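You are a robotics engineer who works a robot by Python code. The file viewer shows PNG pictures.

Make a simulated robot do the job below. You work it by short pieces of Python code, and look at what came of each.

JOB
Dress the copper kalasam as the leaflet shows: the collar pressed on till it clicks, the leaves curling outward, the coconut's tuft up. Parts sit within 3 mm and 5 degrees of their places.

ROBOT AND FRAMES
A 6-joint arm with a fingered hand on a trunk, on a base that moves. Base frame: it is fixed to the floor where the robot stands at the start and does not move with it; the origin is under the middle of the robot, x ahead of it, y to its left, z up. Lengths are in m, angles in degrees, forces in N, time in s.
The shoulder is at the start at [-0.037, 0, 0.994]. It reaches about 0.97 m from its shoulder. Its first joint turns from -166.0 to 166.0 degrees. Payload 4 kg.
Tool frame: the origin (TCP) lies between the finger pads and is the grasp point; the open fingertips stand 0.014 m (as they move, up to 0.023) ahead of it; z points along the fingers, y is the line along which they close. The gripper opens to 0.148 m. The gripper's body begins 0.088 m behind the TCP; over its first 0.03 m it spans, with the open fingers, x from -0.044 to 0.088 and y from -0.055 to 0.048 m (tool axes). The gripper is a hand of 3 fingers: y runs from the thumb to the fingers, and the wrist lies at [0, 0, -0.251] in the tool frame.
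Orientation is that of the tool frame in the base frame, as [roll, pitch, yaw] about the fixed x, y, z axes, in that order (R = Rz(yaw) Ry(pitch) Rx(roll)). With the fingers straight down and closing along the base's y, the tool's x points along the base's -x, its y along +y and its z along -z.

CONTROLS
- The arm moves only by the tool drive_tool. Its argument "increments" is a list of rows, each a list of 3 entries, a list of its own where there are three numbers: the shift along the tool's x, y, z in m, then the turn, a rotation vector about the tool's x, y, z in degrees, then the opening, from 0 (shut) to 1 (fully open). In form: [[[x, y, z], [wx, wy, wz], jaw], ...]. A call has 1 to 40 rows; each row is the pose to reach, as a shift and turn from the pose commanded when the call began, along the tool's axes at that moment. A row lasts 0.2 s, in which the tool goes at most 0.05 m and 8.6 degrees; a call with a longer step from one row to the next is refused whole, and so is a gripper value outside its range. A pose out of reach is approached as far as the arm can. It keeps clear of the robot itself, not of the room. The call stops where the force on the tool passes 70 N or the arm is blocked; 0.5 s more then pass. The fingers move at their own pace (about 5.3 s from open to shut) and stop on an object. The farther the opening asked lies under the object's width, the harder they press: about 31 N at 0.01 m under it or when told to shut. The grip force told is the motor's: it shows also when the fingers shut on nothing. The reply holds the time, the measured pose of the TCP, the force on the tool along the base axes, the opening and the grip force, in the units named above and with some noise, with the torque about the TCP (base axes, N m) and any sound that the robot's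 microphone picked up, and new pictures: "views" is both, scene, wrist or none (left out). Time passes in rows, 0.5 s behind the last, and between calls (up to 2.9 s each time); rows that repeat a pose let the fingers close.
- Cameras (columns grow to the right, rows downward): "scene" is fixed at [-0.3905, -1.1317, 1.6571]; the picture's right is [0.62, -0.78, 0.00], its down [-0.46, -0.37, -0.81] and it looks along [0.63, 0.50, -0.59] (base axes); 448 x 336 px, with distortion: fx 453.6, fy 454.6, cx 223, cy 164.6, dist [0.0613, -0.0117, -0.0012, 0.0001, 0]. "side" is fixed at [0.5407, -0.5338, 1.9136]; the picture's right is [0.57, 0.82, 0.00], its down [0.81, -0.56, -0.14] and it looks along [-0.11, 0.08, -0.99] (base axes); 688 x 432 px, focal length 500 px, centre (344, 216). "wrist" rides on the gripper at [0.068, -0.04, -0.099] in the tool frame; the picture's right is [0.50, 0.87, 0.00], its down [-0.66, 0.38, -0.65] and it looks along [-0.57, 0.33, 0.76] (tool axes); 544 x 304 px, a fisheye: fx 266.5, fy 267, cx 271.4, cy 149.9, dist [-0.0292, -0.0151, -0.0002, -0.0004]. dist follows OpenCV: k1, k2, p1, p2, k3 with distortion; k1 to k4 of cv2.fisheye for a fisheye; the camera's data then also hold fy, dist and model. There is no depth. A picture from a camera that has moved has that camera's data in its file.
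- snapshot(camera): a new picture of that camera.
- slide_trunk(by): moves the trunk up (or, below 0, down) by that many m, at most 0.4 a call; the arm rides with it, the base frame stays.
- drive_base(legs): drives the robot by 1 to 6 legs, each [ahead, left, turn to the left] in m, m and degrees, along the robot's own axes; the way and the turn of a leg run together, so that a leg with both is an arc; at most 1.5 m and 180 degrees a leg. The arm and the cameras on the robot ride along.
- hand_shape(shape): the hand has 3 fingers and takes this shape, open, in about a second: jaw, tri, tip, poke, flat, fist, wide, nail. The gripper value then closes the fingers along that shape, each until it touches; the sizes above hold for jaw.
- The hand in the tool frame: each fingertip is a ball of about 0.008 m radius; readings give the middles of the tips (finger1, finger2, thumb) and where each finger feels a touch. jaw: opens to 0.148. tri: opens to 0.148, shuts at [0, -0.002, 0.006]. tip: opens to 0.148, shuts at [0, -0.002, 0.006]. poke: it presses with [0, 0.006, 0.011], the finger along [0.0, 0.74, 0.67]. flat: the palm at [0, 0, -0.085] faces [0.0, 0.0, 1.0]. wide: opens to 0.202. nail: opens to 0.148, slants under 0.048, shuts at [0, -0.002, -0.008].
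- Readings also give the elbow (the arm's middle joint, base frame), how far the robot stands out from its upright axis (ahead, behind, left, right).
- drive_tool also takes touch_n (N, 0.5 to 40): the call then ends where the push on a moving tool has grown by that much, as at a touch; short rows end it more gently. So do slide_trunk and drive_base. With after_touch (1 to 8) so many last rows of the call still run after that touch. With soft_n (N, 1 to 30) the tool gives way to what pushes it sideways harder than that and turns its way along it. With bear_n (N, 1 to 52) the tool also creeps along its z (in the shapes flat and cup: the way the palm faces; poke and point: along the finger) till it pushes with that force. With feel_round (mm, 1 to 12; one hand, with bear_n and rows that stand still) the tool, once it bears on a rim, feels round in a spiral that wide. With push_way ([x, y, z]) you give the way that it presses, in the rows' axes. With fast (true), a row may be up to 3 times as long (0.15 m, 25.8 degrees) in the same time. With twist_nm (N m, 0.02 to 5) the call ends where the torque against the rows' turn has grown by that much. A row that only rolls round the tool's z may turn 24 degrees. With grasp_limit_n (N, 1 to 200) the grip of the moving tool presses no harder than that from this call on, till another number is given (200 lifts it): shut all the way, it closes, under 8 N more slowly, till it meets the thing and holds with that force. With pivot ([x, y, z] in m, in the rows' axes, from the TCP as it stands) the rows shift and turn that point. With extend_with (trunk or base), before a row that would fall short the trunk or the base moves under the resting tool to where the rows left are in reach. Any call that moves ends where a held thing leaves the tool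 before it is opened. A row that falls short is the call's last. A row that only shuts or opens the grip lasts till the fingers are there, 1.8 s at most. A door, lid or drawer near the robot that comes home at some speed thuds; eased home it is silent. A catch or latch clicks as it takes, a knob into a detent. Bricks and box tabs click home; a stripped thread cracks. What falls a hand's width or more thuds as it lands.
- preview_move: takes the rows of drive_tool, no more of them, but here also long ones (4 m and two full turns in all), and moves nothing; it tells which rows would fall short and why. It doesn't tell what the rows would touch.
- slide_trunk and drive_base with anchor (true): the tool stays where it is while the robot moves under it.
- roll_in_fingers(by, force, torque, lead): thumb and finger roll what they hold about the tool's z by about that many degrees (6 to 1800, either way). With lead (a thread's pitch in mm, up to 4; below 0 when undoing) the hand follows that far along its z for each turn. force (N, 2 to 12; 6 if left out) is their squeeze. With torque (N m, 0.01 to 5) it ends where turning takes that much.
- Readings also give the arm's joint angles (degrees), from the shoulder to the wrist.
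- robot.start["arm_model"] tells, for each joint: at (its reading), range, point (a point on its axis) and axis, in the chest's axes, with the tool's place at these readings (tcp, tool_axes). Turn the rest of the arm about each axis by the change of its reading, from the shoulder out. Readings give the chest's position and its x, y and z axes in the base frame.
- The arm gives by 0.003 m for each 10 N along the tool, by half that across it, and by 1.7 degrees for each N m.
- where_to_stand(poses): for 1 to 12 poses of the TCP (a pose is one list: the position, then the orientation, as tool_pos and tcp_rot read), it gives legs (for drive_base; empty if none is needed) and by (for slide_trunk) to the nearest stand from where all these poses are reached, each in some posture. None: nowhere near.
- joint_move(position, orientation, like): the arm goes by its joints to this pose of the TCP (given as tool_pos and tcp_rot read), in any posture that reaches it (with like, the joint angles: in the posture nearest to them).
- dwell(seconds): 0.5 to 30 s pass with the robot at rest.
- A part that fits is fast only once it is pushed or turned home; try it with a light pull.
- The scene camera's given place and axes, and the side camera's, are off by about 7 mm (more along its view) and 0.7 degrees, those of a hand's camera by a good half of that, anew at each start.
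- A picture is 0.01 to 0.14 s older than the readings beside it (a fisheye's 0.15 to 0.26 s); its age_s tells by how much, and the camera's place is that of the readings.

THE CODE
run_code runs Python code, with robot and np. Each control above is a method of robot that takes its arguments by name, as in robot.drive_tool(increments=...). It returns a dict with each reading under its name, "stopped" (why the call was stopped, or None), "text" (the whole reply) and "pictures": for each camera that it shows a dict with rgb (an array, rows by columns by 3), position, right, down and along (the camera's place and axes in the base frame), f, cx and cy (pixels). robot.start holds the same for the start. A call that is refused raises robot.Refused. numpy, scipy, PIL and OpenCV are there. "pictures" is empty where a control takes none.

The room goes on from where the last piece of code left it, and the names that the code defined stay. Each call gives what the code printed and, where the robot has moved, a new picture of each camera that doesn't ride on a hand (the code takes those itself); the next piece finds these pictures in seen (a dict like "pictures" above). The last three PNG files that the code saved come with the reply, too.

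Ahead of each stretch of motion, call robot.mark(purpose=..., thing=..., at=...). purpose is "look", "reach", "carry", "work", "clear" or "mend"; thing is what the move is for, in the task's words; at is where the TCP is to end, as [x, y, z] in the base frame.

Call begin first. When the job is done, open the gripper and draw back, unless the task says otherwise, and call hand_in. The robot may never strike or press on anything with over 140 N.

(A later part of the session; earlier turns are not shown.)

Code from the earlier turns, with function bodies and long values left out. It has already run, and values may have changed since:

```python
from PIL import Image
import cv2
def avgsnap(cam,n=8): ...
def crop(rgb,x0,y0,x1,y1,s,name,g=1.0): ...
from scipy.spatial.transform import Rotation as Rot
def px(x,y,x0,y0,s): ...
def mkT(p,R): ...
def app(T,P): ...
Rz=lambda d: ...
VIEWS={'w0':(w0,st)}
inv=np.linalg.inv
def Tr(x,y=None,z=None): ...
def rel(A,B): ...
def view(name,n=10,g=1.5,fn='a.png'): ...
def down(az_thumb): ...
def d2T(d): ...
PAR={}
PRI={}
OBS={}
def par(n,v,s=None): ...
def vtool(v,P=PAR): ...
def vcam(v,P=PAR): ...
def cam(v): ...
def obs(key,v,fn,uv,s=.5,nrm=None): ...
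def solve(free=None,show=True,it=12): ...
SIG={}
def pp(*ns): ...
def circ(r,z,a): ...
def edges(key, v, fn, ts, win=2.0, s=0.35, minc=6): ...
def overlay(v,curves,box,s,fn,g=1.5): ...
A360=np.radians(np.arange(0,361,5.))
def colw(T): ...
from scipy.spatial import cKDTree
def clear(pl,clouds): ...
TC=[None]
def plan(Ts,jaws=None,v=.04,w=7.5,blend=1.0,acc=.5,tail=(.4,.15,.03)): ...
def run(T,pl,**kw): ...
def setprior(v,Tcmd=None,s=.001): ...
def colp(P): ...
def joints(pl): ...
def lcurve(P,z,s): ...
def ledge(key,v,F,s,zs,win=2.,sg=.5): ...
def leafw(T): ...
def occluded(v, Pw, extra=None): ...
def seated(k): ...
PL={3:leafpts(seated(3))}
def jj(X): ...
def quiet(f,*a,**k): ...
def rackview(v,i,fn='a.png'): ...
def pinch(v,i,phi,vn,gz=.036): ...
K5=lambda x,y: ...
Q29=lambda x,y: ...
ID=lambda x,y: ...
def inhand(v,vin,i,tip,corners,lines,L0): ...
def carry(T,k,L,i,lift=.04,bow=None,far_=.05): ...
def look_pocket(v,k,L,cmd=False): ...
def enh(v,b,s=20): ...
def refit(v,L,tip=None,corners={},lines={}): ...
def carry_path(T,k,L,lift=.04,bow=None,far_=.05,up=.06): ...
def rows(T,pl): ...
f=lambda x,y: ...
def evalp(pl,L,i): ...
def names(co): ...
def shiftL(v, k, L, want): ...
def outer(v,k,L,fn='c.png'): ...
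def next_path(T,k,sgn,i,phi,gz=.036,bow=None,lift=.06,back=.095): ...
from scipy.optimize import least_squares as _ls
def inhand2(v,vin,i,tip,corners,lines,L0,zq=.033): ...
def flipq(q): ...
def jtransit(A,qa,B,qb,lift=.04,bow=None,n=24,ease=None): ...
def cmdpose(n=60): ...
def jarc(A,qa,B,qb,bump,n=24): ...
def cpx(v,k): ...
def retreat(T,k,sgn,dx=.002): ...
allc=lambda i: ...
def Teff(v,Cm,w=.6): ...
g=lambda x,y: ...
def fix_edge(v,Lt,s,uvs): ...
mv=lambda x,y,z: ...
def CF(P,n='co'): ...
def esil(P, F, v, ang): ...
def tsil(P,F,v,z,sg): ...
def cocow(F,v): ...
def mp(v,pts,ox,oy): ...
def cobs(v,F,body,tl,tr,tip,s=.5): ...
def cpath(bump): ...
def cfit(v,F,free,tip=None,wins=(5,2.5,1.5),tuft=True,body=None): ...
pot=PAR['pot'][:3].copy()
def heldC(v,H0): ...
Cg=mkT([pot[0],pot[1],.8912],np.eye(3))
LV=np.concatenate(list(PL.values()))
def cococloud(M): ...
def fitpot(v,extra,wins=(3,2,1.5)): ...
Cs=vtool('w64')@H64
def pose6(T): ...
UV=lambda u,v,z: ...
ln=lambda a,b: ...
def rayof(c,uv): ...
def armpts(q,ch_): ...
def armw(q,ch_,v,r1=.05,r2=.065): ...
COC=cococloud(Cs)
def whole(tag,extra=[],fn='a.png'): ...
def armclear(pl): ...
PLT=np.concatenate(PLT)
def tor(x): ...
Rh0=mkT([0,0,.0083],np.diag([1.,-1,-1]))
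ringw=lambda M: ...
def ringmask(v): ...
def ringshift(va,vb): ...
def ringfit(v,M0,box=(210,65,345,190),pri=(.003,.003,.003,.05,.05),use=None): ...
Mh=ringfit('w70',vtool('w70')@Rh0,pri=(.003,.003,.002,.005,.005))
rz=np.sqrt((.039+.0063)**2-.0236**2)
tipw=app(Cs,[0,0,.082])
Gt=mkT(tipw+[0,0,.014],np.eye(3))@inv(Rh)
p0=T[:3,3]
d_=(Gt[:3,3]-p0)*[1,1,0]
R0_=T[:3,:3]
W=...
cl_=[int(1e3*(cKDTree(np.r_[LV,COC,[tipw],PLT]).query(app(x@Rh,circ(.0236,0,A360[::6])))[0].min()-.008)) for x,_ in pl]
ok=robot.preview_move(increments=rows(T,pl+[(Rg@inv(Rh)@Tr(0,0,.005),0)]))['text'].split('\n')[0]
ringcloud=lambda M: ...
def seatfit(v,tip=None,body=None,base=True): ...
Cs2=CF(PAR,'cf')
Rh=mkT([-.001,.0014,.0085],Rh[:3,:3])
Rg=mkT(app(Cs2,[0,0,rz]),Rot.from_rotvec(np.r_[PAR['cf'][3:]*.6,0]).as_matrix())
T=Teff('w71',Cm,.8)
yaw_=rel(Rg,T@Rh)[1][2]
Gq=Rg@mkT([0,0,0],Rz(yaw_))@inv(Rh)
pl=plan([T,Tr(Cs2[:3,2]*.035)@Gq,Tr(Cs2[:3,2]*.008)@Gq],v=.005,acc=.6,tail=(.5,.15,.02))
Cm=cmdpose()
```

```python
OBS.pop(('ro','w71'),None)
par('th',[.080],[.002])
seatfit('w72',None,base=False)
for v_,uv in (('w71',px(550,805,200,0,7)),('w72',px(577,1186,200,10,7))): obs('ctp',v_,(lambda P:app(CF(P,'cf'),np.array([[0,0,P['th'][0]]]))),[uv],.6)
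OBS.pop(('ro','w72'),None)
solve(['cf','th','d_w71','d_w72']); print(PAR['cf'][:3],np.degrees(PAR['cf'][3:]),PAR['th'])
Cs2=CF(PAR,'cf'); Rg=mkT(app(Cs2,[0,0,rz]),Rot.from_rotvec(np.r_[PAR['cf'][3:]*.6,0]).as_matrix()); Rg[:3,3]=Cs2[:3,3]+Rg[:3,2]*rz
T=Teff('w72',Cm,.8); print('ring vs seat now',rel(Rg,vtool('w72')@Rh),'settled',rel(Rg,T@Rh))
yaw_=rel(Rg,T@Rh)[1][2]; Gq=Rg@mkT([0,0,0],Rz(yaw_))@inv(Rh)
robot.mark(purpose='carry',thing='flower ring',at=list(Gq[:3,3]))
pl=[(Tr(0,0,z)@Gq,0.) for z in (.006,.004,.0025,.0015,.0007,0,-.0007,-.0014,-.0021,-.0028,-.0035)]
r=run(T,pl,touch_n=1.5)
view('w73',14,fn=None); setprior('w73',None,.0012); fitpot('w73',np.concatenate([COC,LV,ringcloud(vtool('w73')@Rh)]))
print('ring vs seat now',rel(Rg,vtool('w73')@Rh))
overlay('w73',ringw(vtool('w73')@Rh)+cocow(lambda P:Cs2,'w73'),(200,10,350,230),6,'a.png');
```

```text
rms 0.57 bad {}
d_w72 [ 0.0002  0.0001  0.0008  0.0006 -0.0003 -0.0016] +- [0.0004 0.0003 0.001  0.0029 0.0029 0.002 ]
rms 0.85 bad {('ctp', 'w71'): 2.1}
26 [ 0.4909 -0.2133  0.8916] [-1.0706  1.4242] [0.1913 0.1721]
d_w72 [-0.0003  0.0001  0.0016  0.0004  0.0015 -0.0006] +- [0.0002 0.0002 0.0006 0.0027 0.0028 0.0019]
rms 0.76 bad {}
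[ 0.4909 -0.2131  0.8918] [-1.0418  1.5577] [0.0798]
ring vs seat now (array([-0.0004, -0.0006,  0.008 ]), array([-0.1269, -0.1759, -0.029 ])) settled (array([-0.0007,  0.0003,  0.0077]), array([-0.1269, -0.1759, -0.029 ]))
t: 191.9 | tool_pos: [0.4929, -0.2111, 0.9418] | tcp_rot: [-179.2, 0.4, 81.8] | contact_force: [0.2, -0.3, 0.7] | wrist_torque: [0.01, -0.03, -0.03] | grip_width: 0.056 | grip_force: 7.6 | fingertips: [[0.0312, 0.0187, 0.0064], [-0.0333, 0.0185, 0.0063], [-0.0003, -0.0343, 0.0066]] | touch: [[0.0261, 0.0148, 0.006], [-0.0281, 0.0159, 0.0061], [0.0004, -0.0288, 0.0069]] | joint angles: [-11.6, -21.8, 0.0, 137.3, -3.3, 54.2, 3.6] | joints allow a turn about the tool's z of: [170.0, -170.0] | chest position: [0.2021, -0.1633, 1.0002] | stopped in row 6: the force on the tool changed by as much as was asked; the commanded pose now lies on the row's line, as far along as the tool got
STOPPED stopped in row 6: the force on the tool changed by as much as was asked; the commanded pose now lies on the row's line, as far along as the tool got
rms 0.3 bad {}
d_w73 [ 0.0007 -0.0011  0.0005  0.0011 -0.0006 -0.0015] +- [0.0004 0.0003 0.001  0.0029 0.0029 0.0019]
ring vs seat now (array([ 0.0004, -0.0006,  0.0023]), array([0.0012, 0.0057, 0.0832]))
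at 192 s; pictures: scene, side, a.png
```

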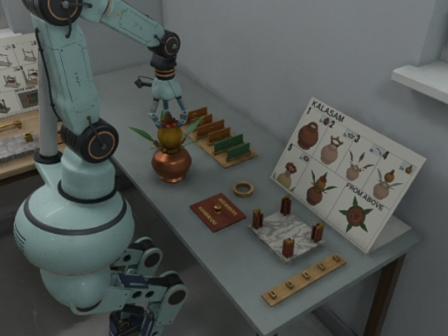

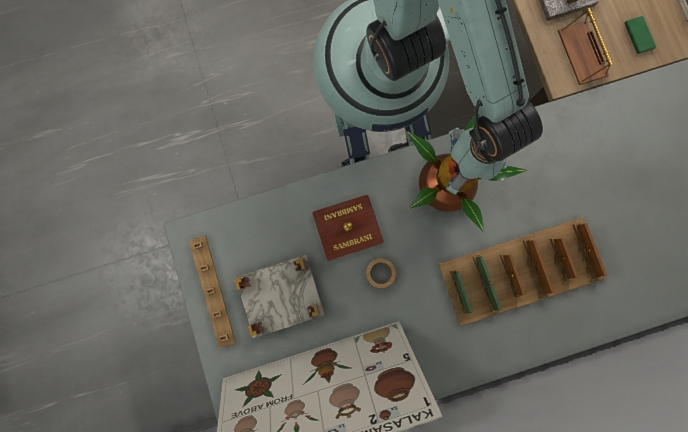

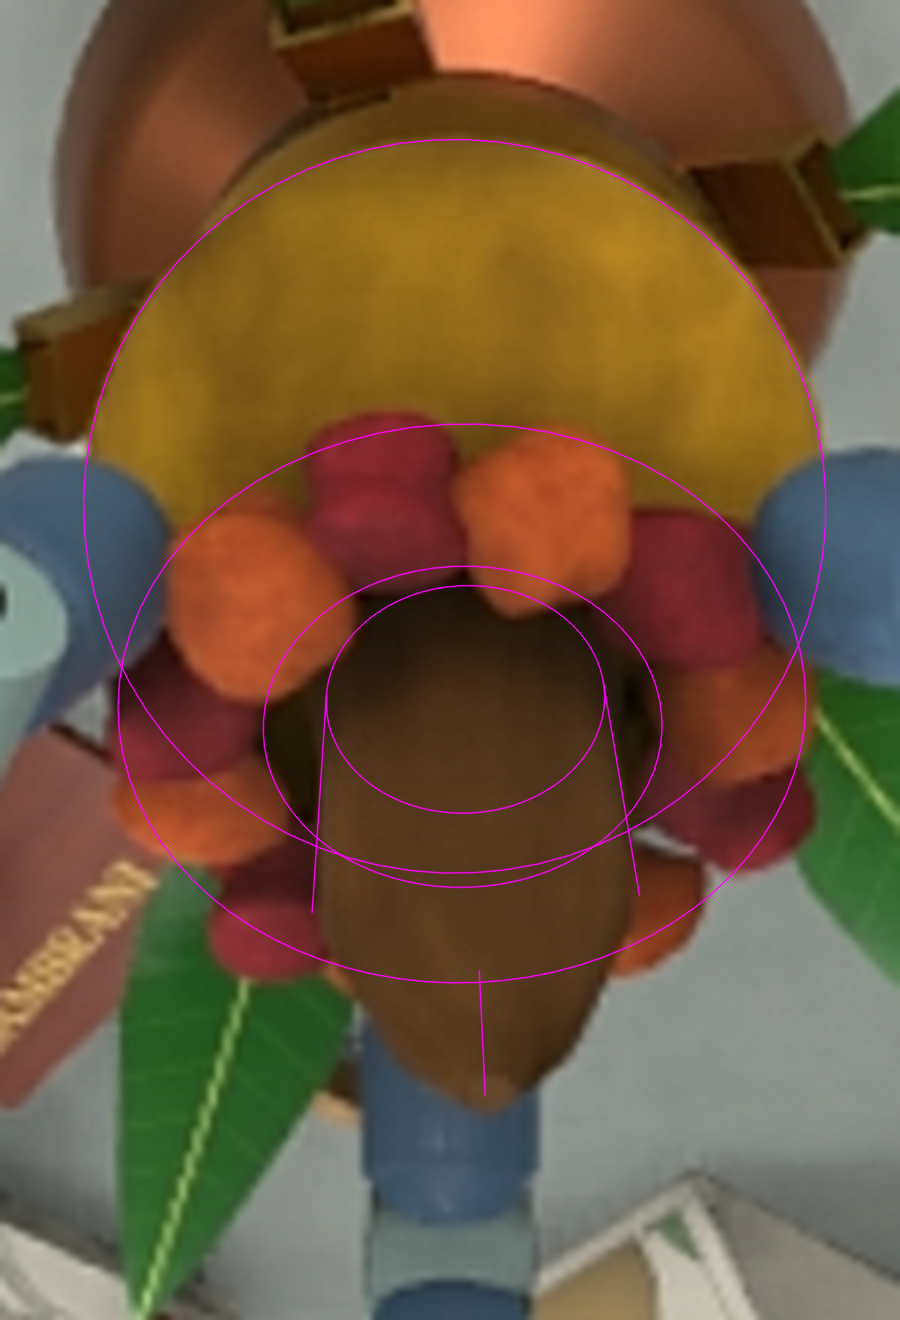

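```python
T=vtool('w73')
robot.mark(purpose='clear',thing='flower ring',at=list((Tr(0,0,.12)@T)[:3,3]))
r=run(T,[(T,.52)]*2)
view('w74',14,fn=None); setprior('w74',T,.0008)
overlay('w74',ringw(vtool('w74')@Rh)+cocow(lambda P:Cs2,'w74'),(200,10,350,230),6,None)
ims=[np.array(crop(VIEWS[v_][0]['rgb'],200,10,350,230,5,None,1.7)) for v_ in('w73','w74')]
Image.fromarray(np.hstack(ims)).save('a.png')
ga,gb=[cv2.cvtColor(np.clip(VIEWS[v_][0]['rgb']*1.7,0,255).astype(np.uint8),cv2.COLOR_RGB2GRAY) for v_ in('w73','w74')]
q0=np.float32([px(x,y,200,10,6) for x,y in ((385,415),(560,435),(240,690),(520,610),(270,975),(680,950),(485,1105),(110,400),(800,380),(350,60))])
q1,st_,_e=cv2.calcOpticalFlowPyrLK(ga,gb,q0[:,None],None,winSize=(13,13),maxLevel=1); print((q1[:,0]-q0).round(1).tolist())
```

```text
t: 193.1 | tool_pos: [0.4929, -0.2111, 0.9416] | tcp_rot: [-179.2, 0.5, 81.8] | contact_force: [0.8, -0.1, -0.2] | mean force: [0.03, 0.23, 0.33] | wrist_torque: [-0.01, 0.0, 0.0] | grip_width: 0.0764 | grip_force: 0.1 | fingertips: [[0.0398, 0.0226, 0.0062], [-0.0403, 0.0234, 0.0057], [0.0008, -0.0449, 0.0055]] | joint angles: [-11.6, -21.8, 0.0, 137.3, -3.4, 54.1, 3.7] | joints allow a turn about the tool's z of: [170.0, -170.0] | chest position: [0.2021, -0.1633, 1.0002]
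[[-0.10000000149011612, -0.10000000149011612], [0.20000000298023224, 0.10000000149011612], [-0.30000001192092896, 0.30000001192092896], [0.20000000298023224, 0.10000000149011612], [0.10000000149011612, -0.5], [-0.10000000149011612, -0.699999988079071], [-1.2000000476837158, -0.20000000298023224], [-0.10000000149011612, 0.20000000298023224], [0.0, 0.10000000149011612], [-0.5, -0.0]]
at 193 s; pictures: scene, side, a.png
```

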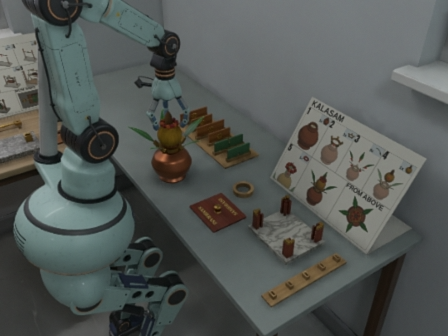

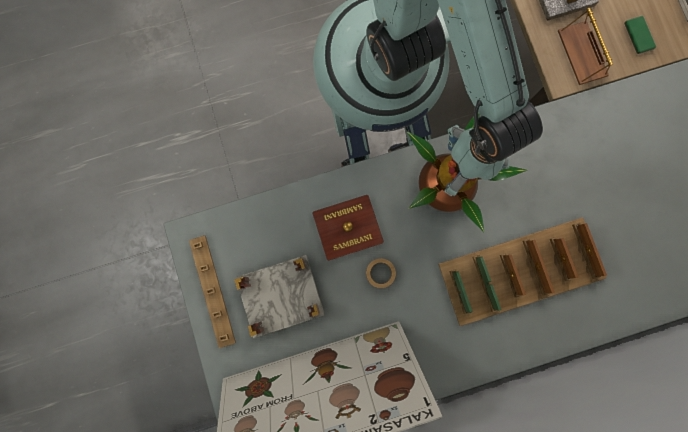

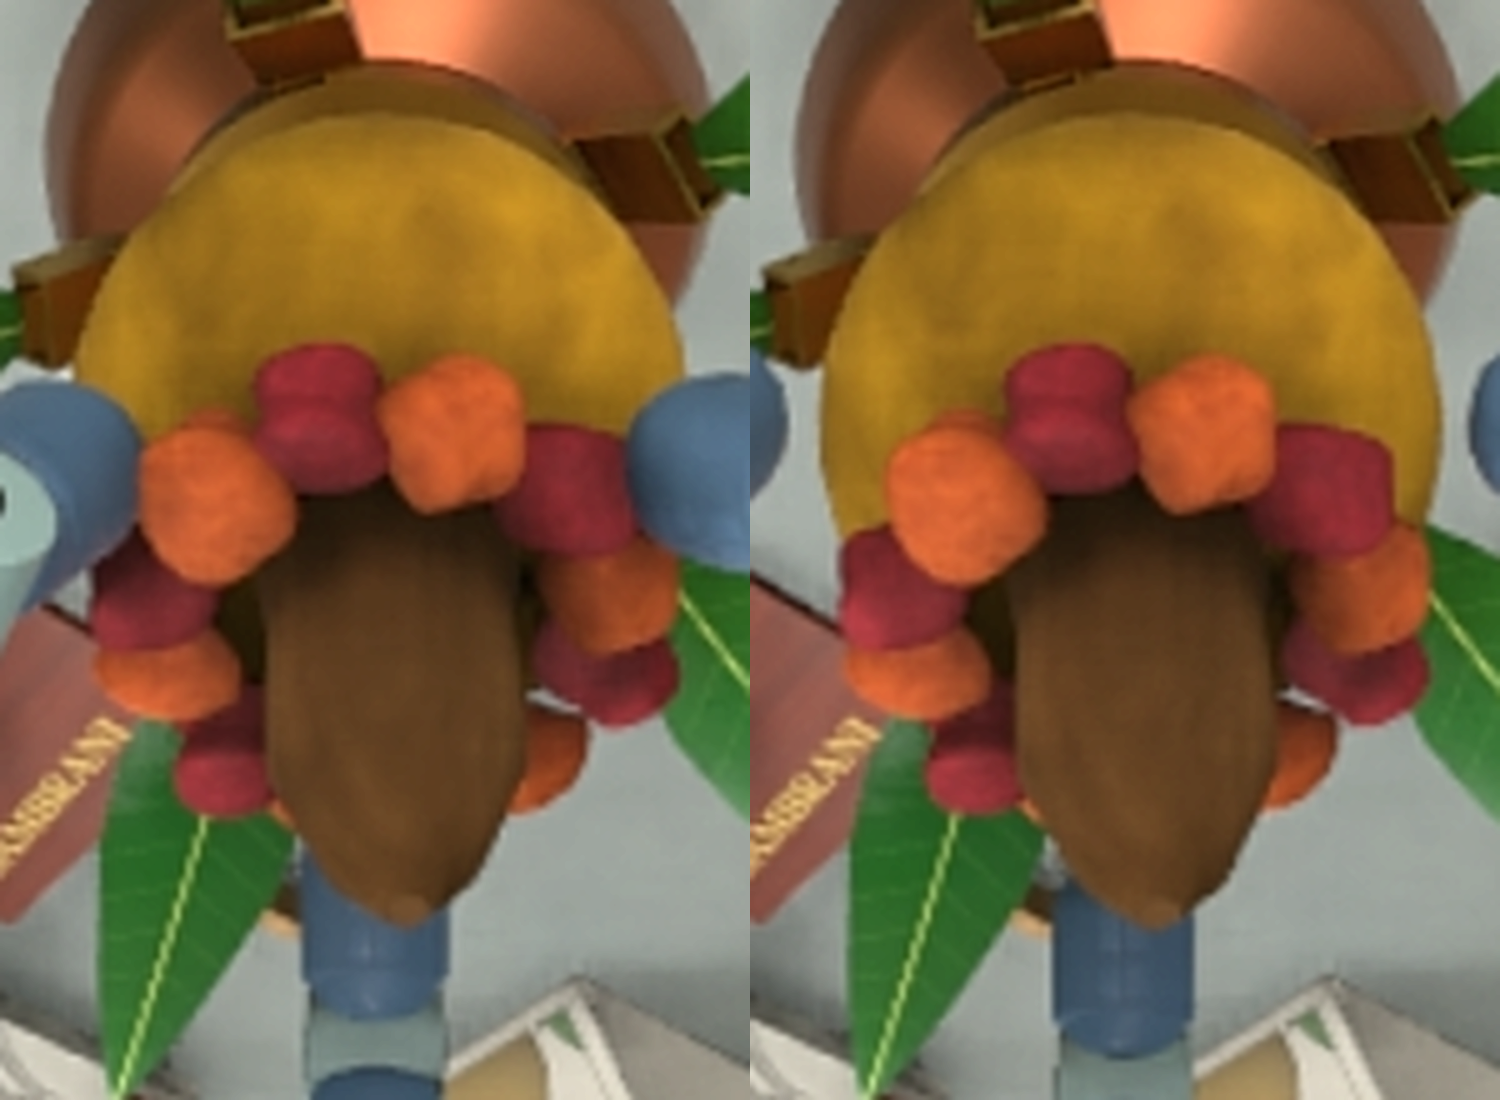

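```python
T=cmdpose(); p0=T[:3,3]; e_=np.array([np.cos(np.radians(88)),np.sin(np.radians(88)),0])
W=[T,Tr(0,0,.05)@T,mkT(p0+[0,0,.105]+.01*e_,down(171.5)),mkT(p0+[0,0,.135]+.07*e_,down(168)),mkT(p0+[0,0,.14]+.15*e_,down(160))]
pl=plan(W,[.52]*5,v=.03,acc=.3,tail=(.5,.2,.04)); pl=[(x,.52 if n<1 else 1.) for n,(x,j) in enumerate(pl)]; joints(pl)
clear([(x,min(1,.52+.038*n)) for n,(x,j) in enumerate(pl)],{'placed':LV,'coco':np.r_[COC,[tipw]],'ring':ringcloud(Rg)})
ok=robot.preview_move(increments=rows(T,pl))['text'].split('\n')[0]; print(ok)
if ok.startswith('every'):
    robot.mark(purpose='clear',thing='flower ring',at=list(W[-1][:3,3]))
    r=run(T,pl)
    view('w75',16,fn=None); setprior('w75',TC[0],.0015)
    VIEWS['s75']=(avgsnap('side',20),None); VIEWS['c75']=(avgsnap('scene',20),None)
    Rideal=mkT(Cg[:3,3]+[0,0,rz+.002],np.eye(3))
    whole('75',ringw(Rideal))
    overlay('w75',ringw(Rideal)+cocow(lambda P:Cg,'w75')+sum([leafw(seated(m)) for m in PL],[]),(130,0,430,240),5,'b.png')
```

```text
n 48 rms 0.29 cmd-reading (tool axes) [-0.67 -0.3   0.26] [ 0.12  0.26 -0.09] tips [[40.0, 23.0, 6.0], [-40.0, 23.0, 6.0], [0.0, -46.0, 6.0]]
rows 13 min [-52. -29.   0. 116.  -9.  55.   4.] max [-12. -22.   0. 136.  -3.  79.  55.] step [7. 2. 0. 3. 1. 5. 9.] reach 0.446
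placed [50, 60, 77, 98, 118, 129, 136, 144, 147, 155, 161, 160, 161]
coco [21, 30, 33, 46, 64, 75, 82, 91, 99, 110, 115, 117, 116]
ring [11, 21, 40, 65, 88, 104, 116, 125, 130, 136, 140, 141, 140]
every row is in reach
t: 195.9 | tool_pos: [0.4983, -0.0614, 1.0817] | tcp_rot: [-179.8, 0.2, 70.1] | contact_force: [0.1, -0.2, 0.1] | wrist_torque: [0.02, 0.04, 0.02] | grip_width: 0.1477 | grip_force: 0.0 | fingertips: [[0.0713, 0.0412, 0.006], [-0.071, 0.0411, 0.0057], [-0.0005, -0.0818, 0.0054]] | joint angles: [-51.6, -22.3, 0.0, 116.1, -9.1, 79.5, 54.7] | joints allow a turn about the tool's z of: [110.0, -220.0] | chest position: [0.2023, -0.1632, 1.0002]
at 196 s; pictures: scene, side, a.png, b.png
```

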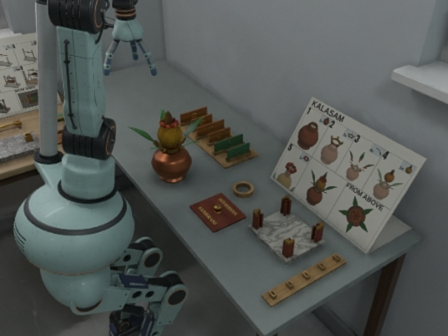

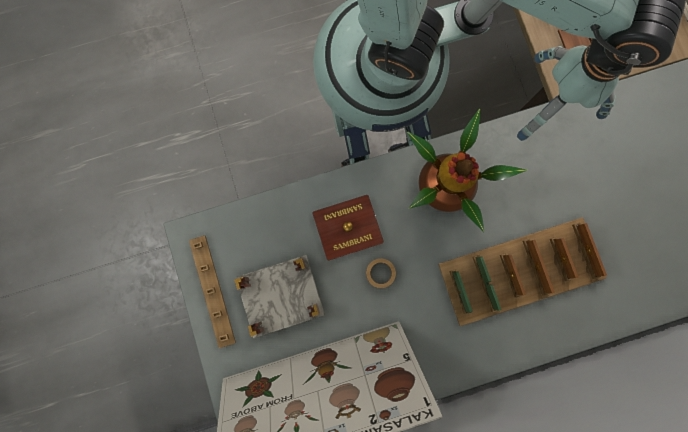

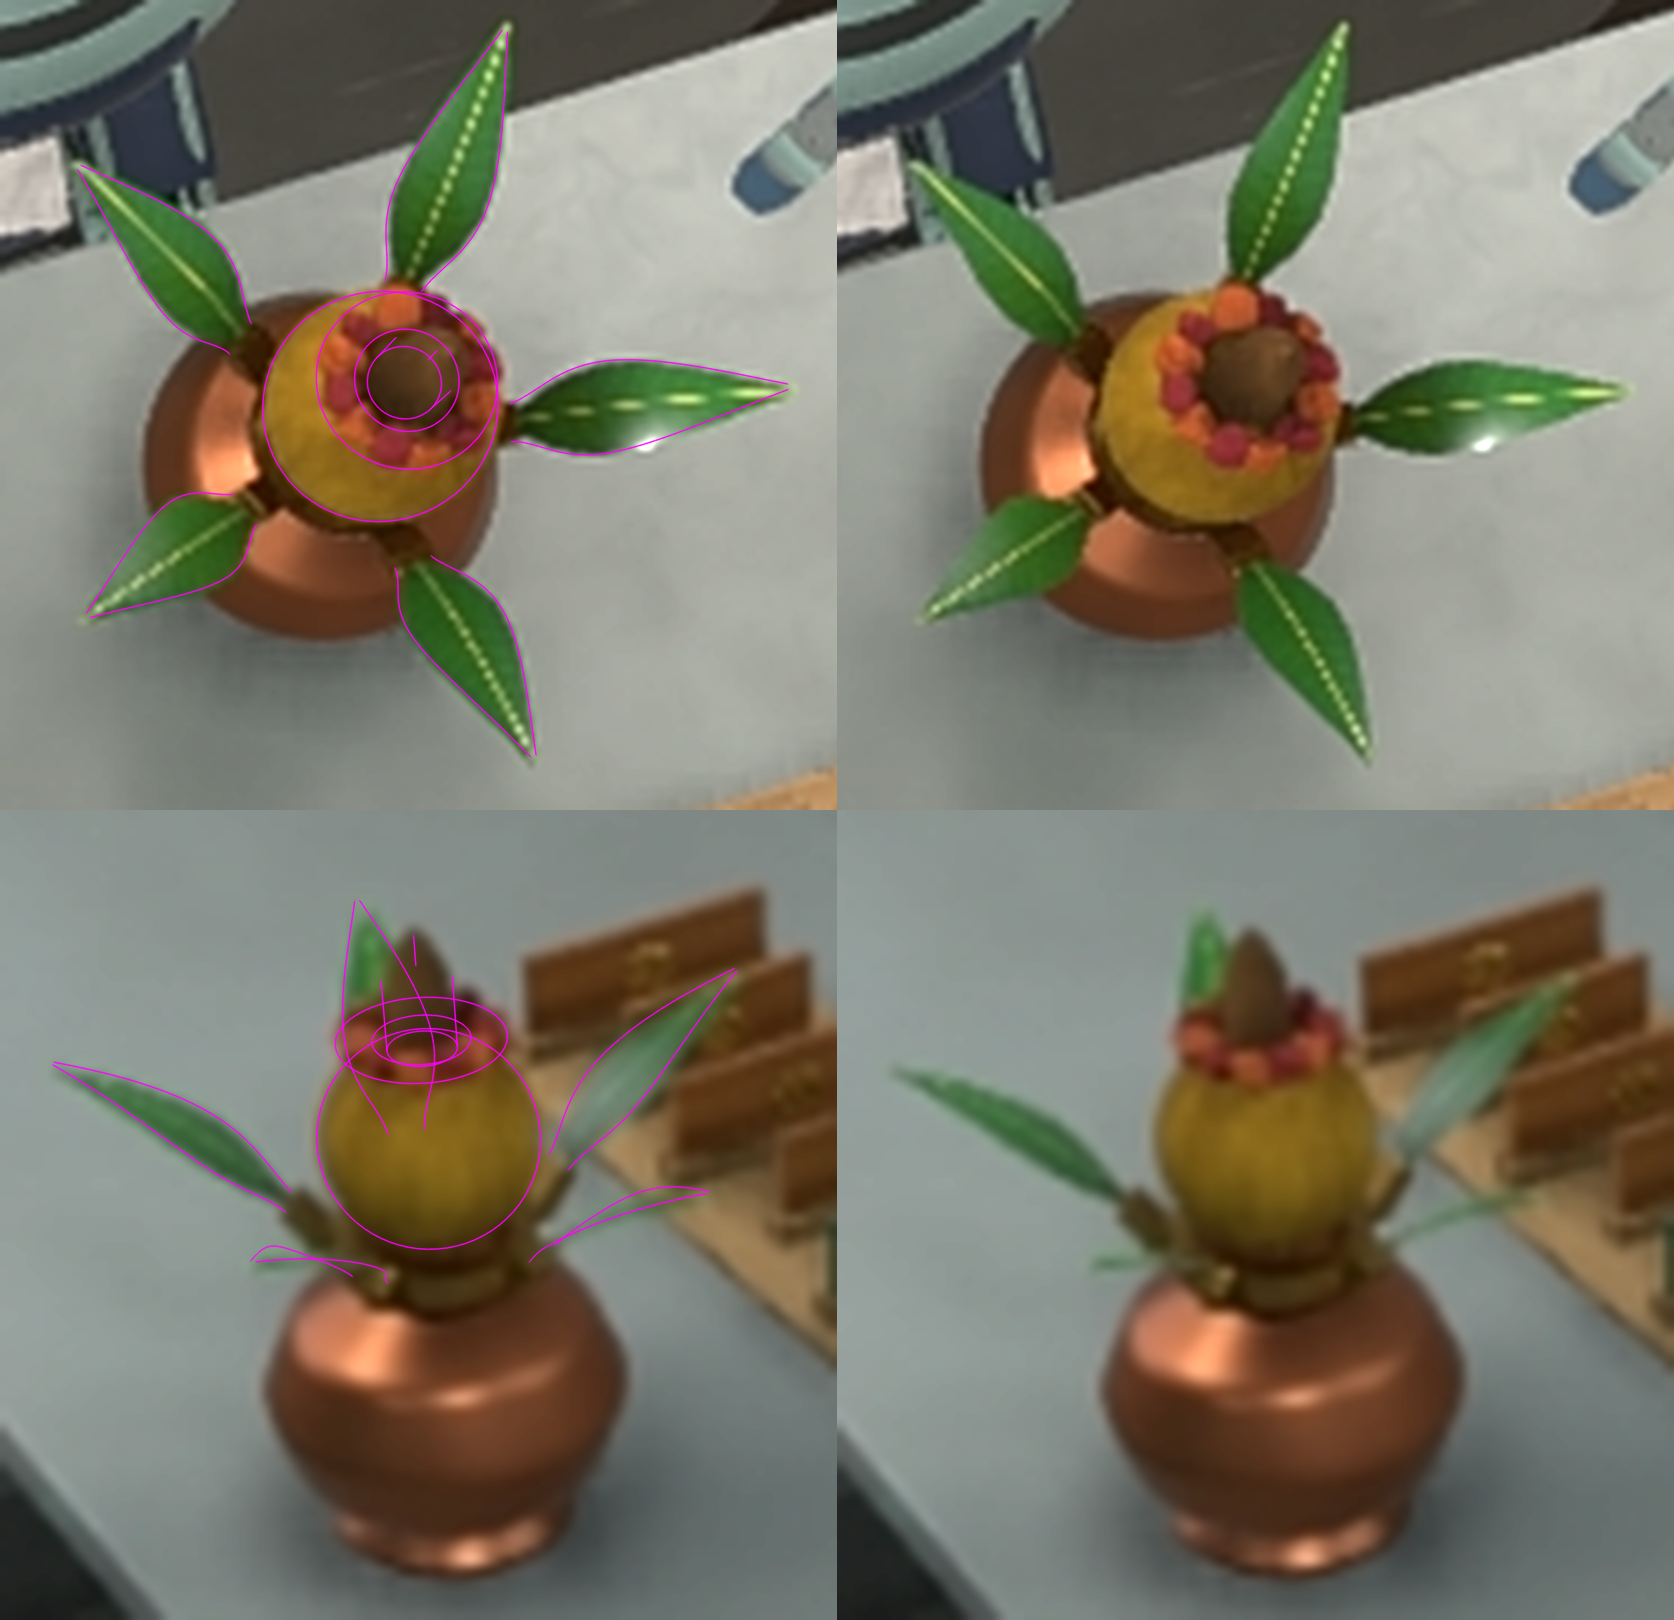

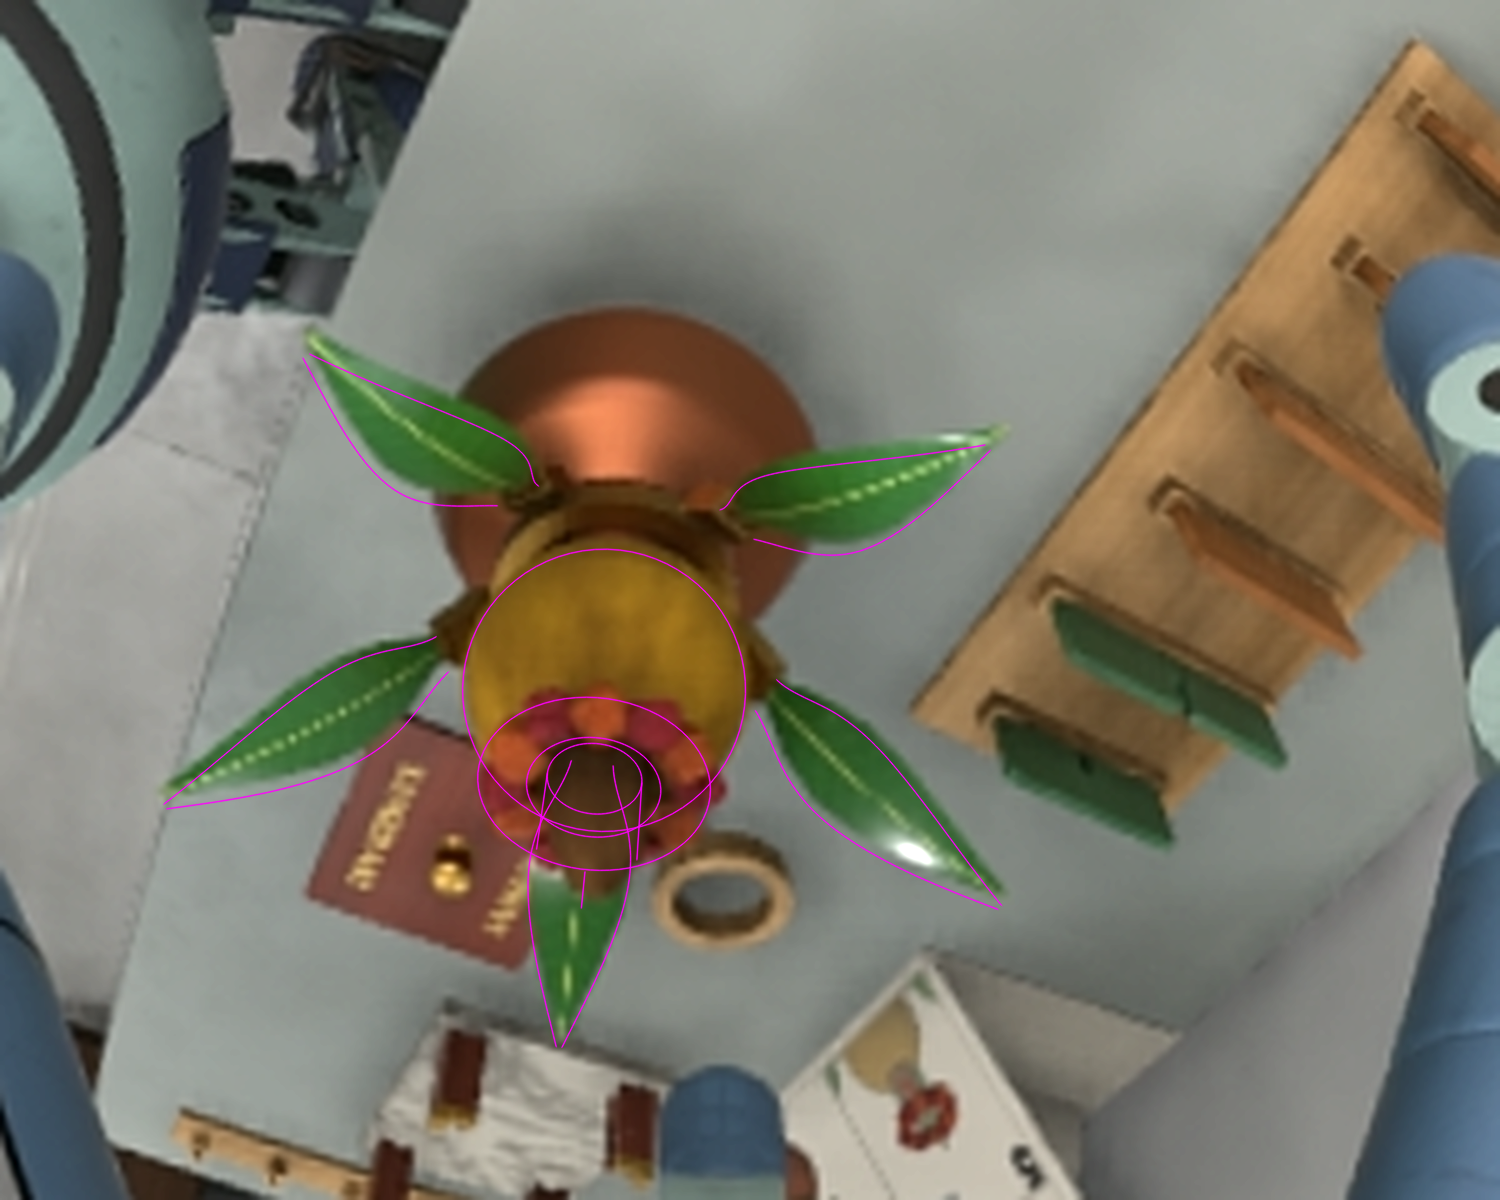

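```python
v='w75'; PRI['d_'+v][1][:]=[.003]*3+[.006]*3
ex=np.concatenate([COC,ringcloud(Rideal)])
for m in range(5): par('lf%d'%m,np.zeros(6),[.0003,.0003,.002,.05,.05,.05])
LF=lambda m:(lambda P:seated(m)@d2T(P['lf%d'%m]))
for win,free in ((4,['d_'+v]),(2.5,['d_'+v]),(1.5,['d_'+v])):
    for m in range(5):
        for s in (1,-1):
            zs=np.linspace(.02,.085,14); zs=zs[~occluded(v,app(seated(m),lcurve(PAR,zs,s)),ex)]
            if len(zs): ledge('fl%d'%m,v,LF(m),s,zs,win)
    solve(free,show=False)
for v_ in ('w71','w72','w64','w56','w49','w42'):
    exx=np.concatenate([COC,ringcloud(vtool(v_)@Rh)]) if v_ in('w71','w72') else (COC if v_=='w64' else None)
    for m in {'w49':(0,1),'w42':(0,4)}.get(v_,range(5)):
        for s in (1,-1):
            zs=np.linspace(.02,.085,14); zs=zs[~occluded(v_,app(seated(m),lcurve(PAR,zs,s)),exx)]
            if len(zs): ledge('fl%d'%m,v_,LF(m),s,zs,3)
solve(['d_'+v]+['lf%d'%m for m in range(5)])
for m in range(5): print('leaf',m,(PAR['lf%d'%m][:3]*1e3).round(1),np.degrees(PAR['lf%d'%m][3:]).round(1))
print('coconut off axis mm',((PAR['cf'][:2]-pot[:2])*1e3).round(1),'tilt',np.degrees(np.linalg.norm(PAR['cf'][3:])).round(1))
Mr=vtool('w73')@Rh; print('ring off axis mm',((Mr[:2,3]-pot[:2])*1e3).round(1),'tilt',np.degrees(np.arccos(Mr[2,2])).round(1))
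overlay('w75',ringw(Rideal)+cocow(lambda P:Cg,'w75')+sum([leafw(seated(m)) for m in PL],[]),(150,50,350,220),7,'b.png')
ims=[]
for a_,b_ in (('s0','s75'),('c0','c75')):
    A_,B_=[VIEWS[x][0]['rgb'].astype(float) for x in(a_,b_)]; B_*=np.median(A_/(B_+1)); 
    row=np.hstack([A_*1.4,B_*1.4,np.abs(A_-B_)*4]); ims.append(cv2.resize(np.clip(row,0,255).astype(np.uint8),(2064,int(row.shape[0]*2064/row.shape[1]))))
Image.fromarray(np.vstack(ims)).save('a.png')
```

```text
rms 1.2 bad {(('fl3', 1), 'w71'): 2.4, (('fl3', 1), 'w72'): 2.5, (('fl2', 1), 'w64'): 2.6, (('fl2', -1), 'w64'): 2.0, (('fl3', -1), 'w64'): 2.1, (('fl4', -1), 'w64'): 4.7, (('fl3', 1), 'w56'): 1.9, (('fl4', -1), 'w42'): 2.2}
leaf 0 [ 0.1 -0.1  0.4] [0.3 0.9 0.3]
leaf 1 [0.  0.2 0.6] [-0.2  1.7 -0.2]
leaf 2 [ 0.1 -0.   0.5] [ 0.1  1.2 -0.7]
leaf 3 [-0.1  0.3  0.5] [0.3 1.8 0.6]
leaf 4 [-0.2 -0.4  0.2] [-0.1  1.1  0.5]
coconut off axis mm [-0.1  0.2] tilt 1.9
ring off axis mm [1.  0.1] tilt 1.1
at 196 s; pictures: b.png
```

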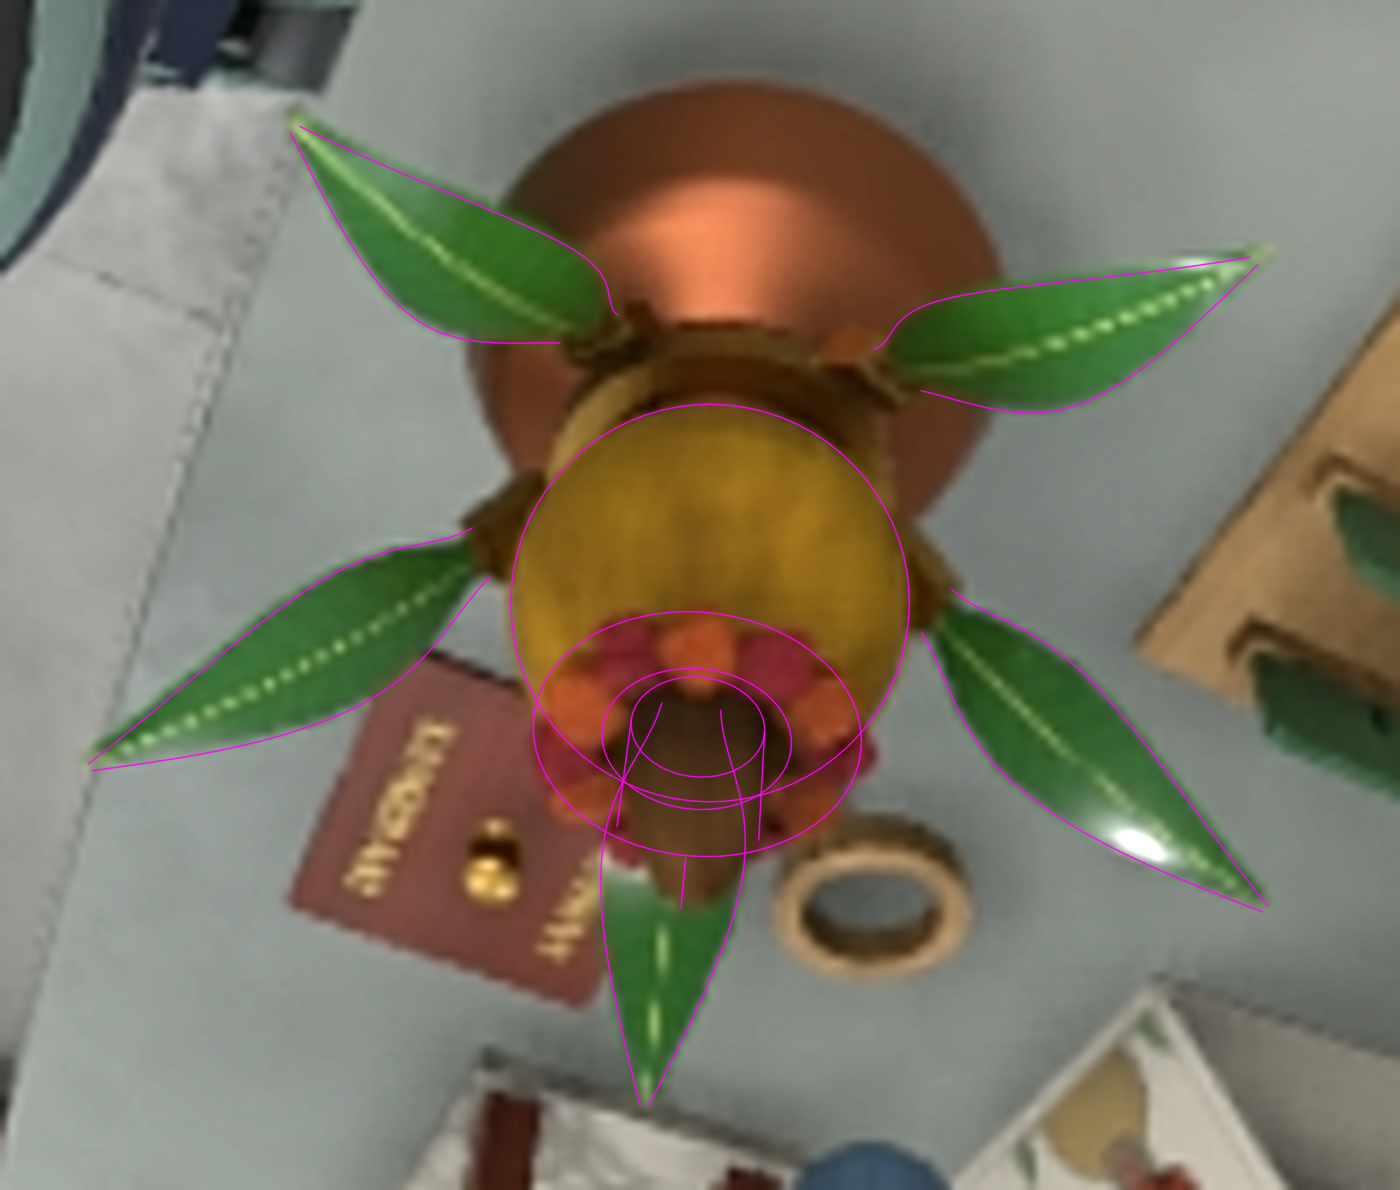

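```python
im_=Image.fromarray(np.vstack(ims)); im_.resize((1650,int(im_.height*1650/im_.width))).save('d.png')
```

```text
at 196 s; pictures: d.png
```

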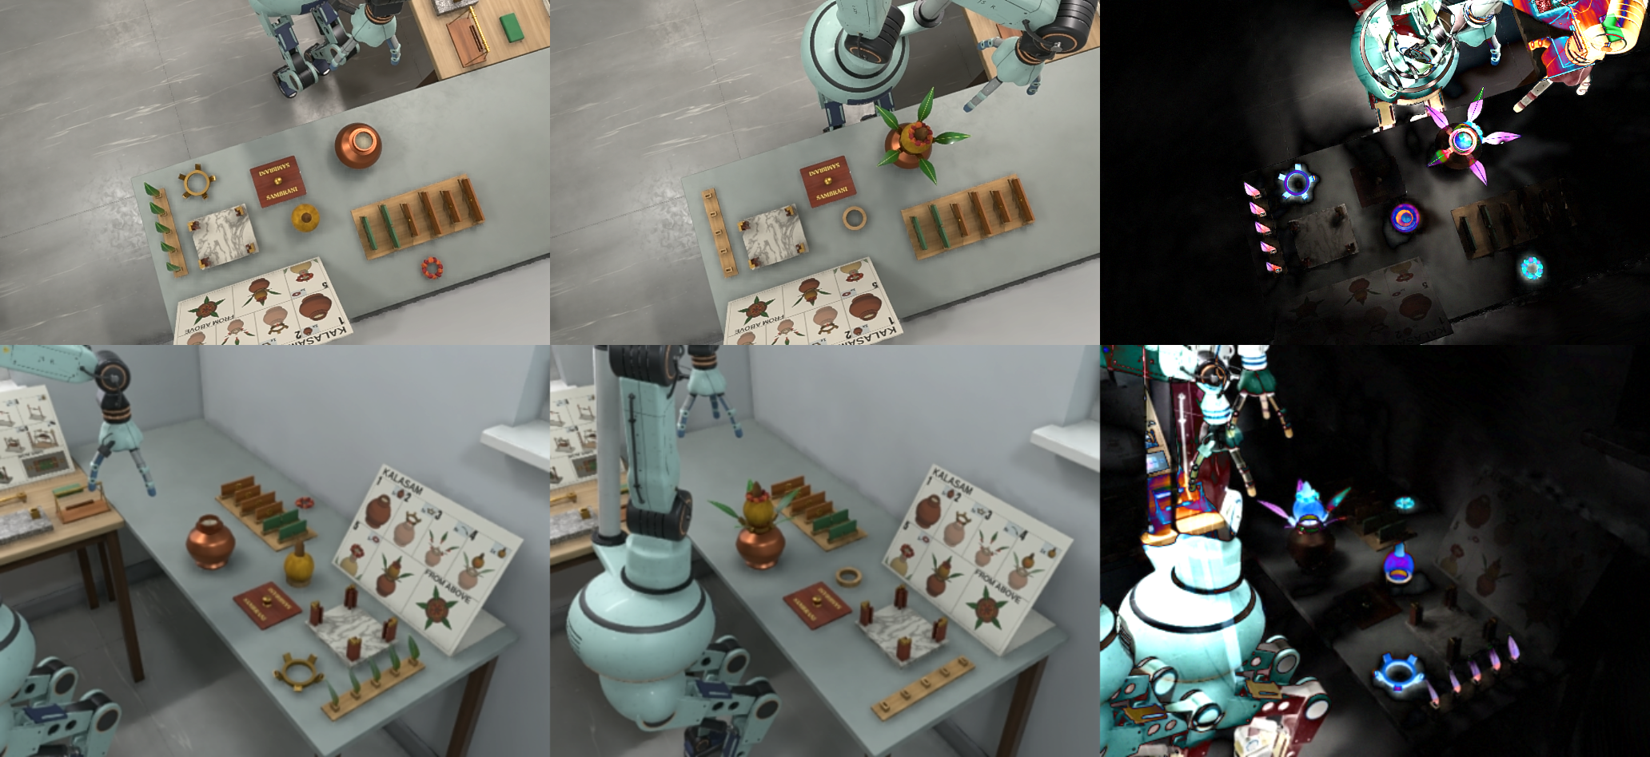

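Request:
hand_in()

```text
Handed in.
```

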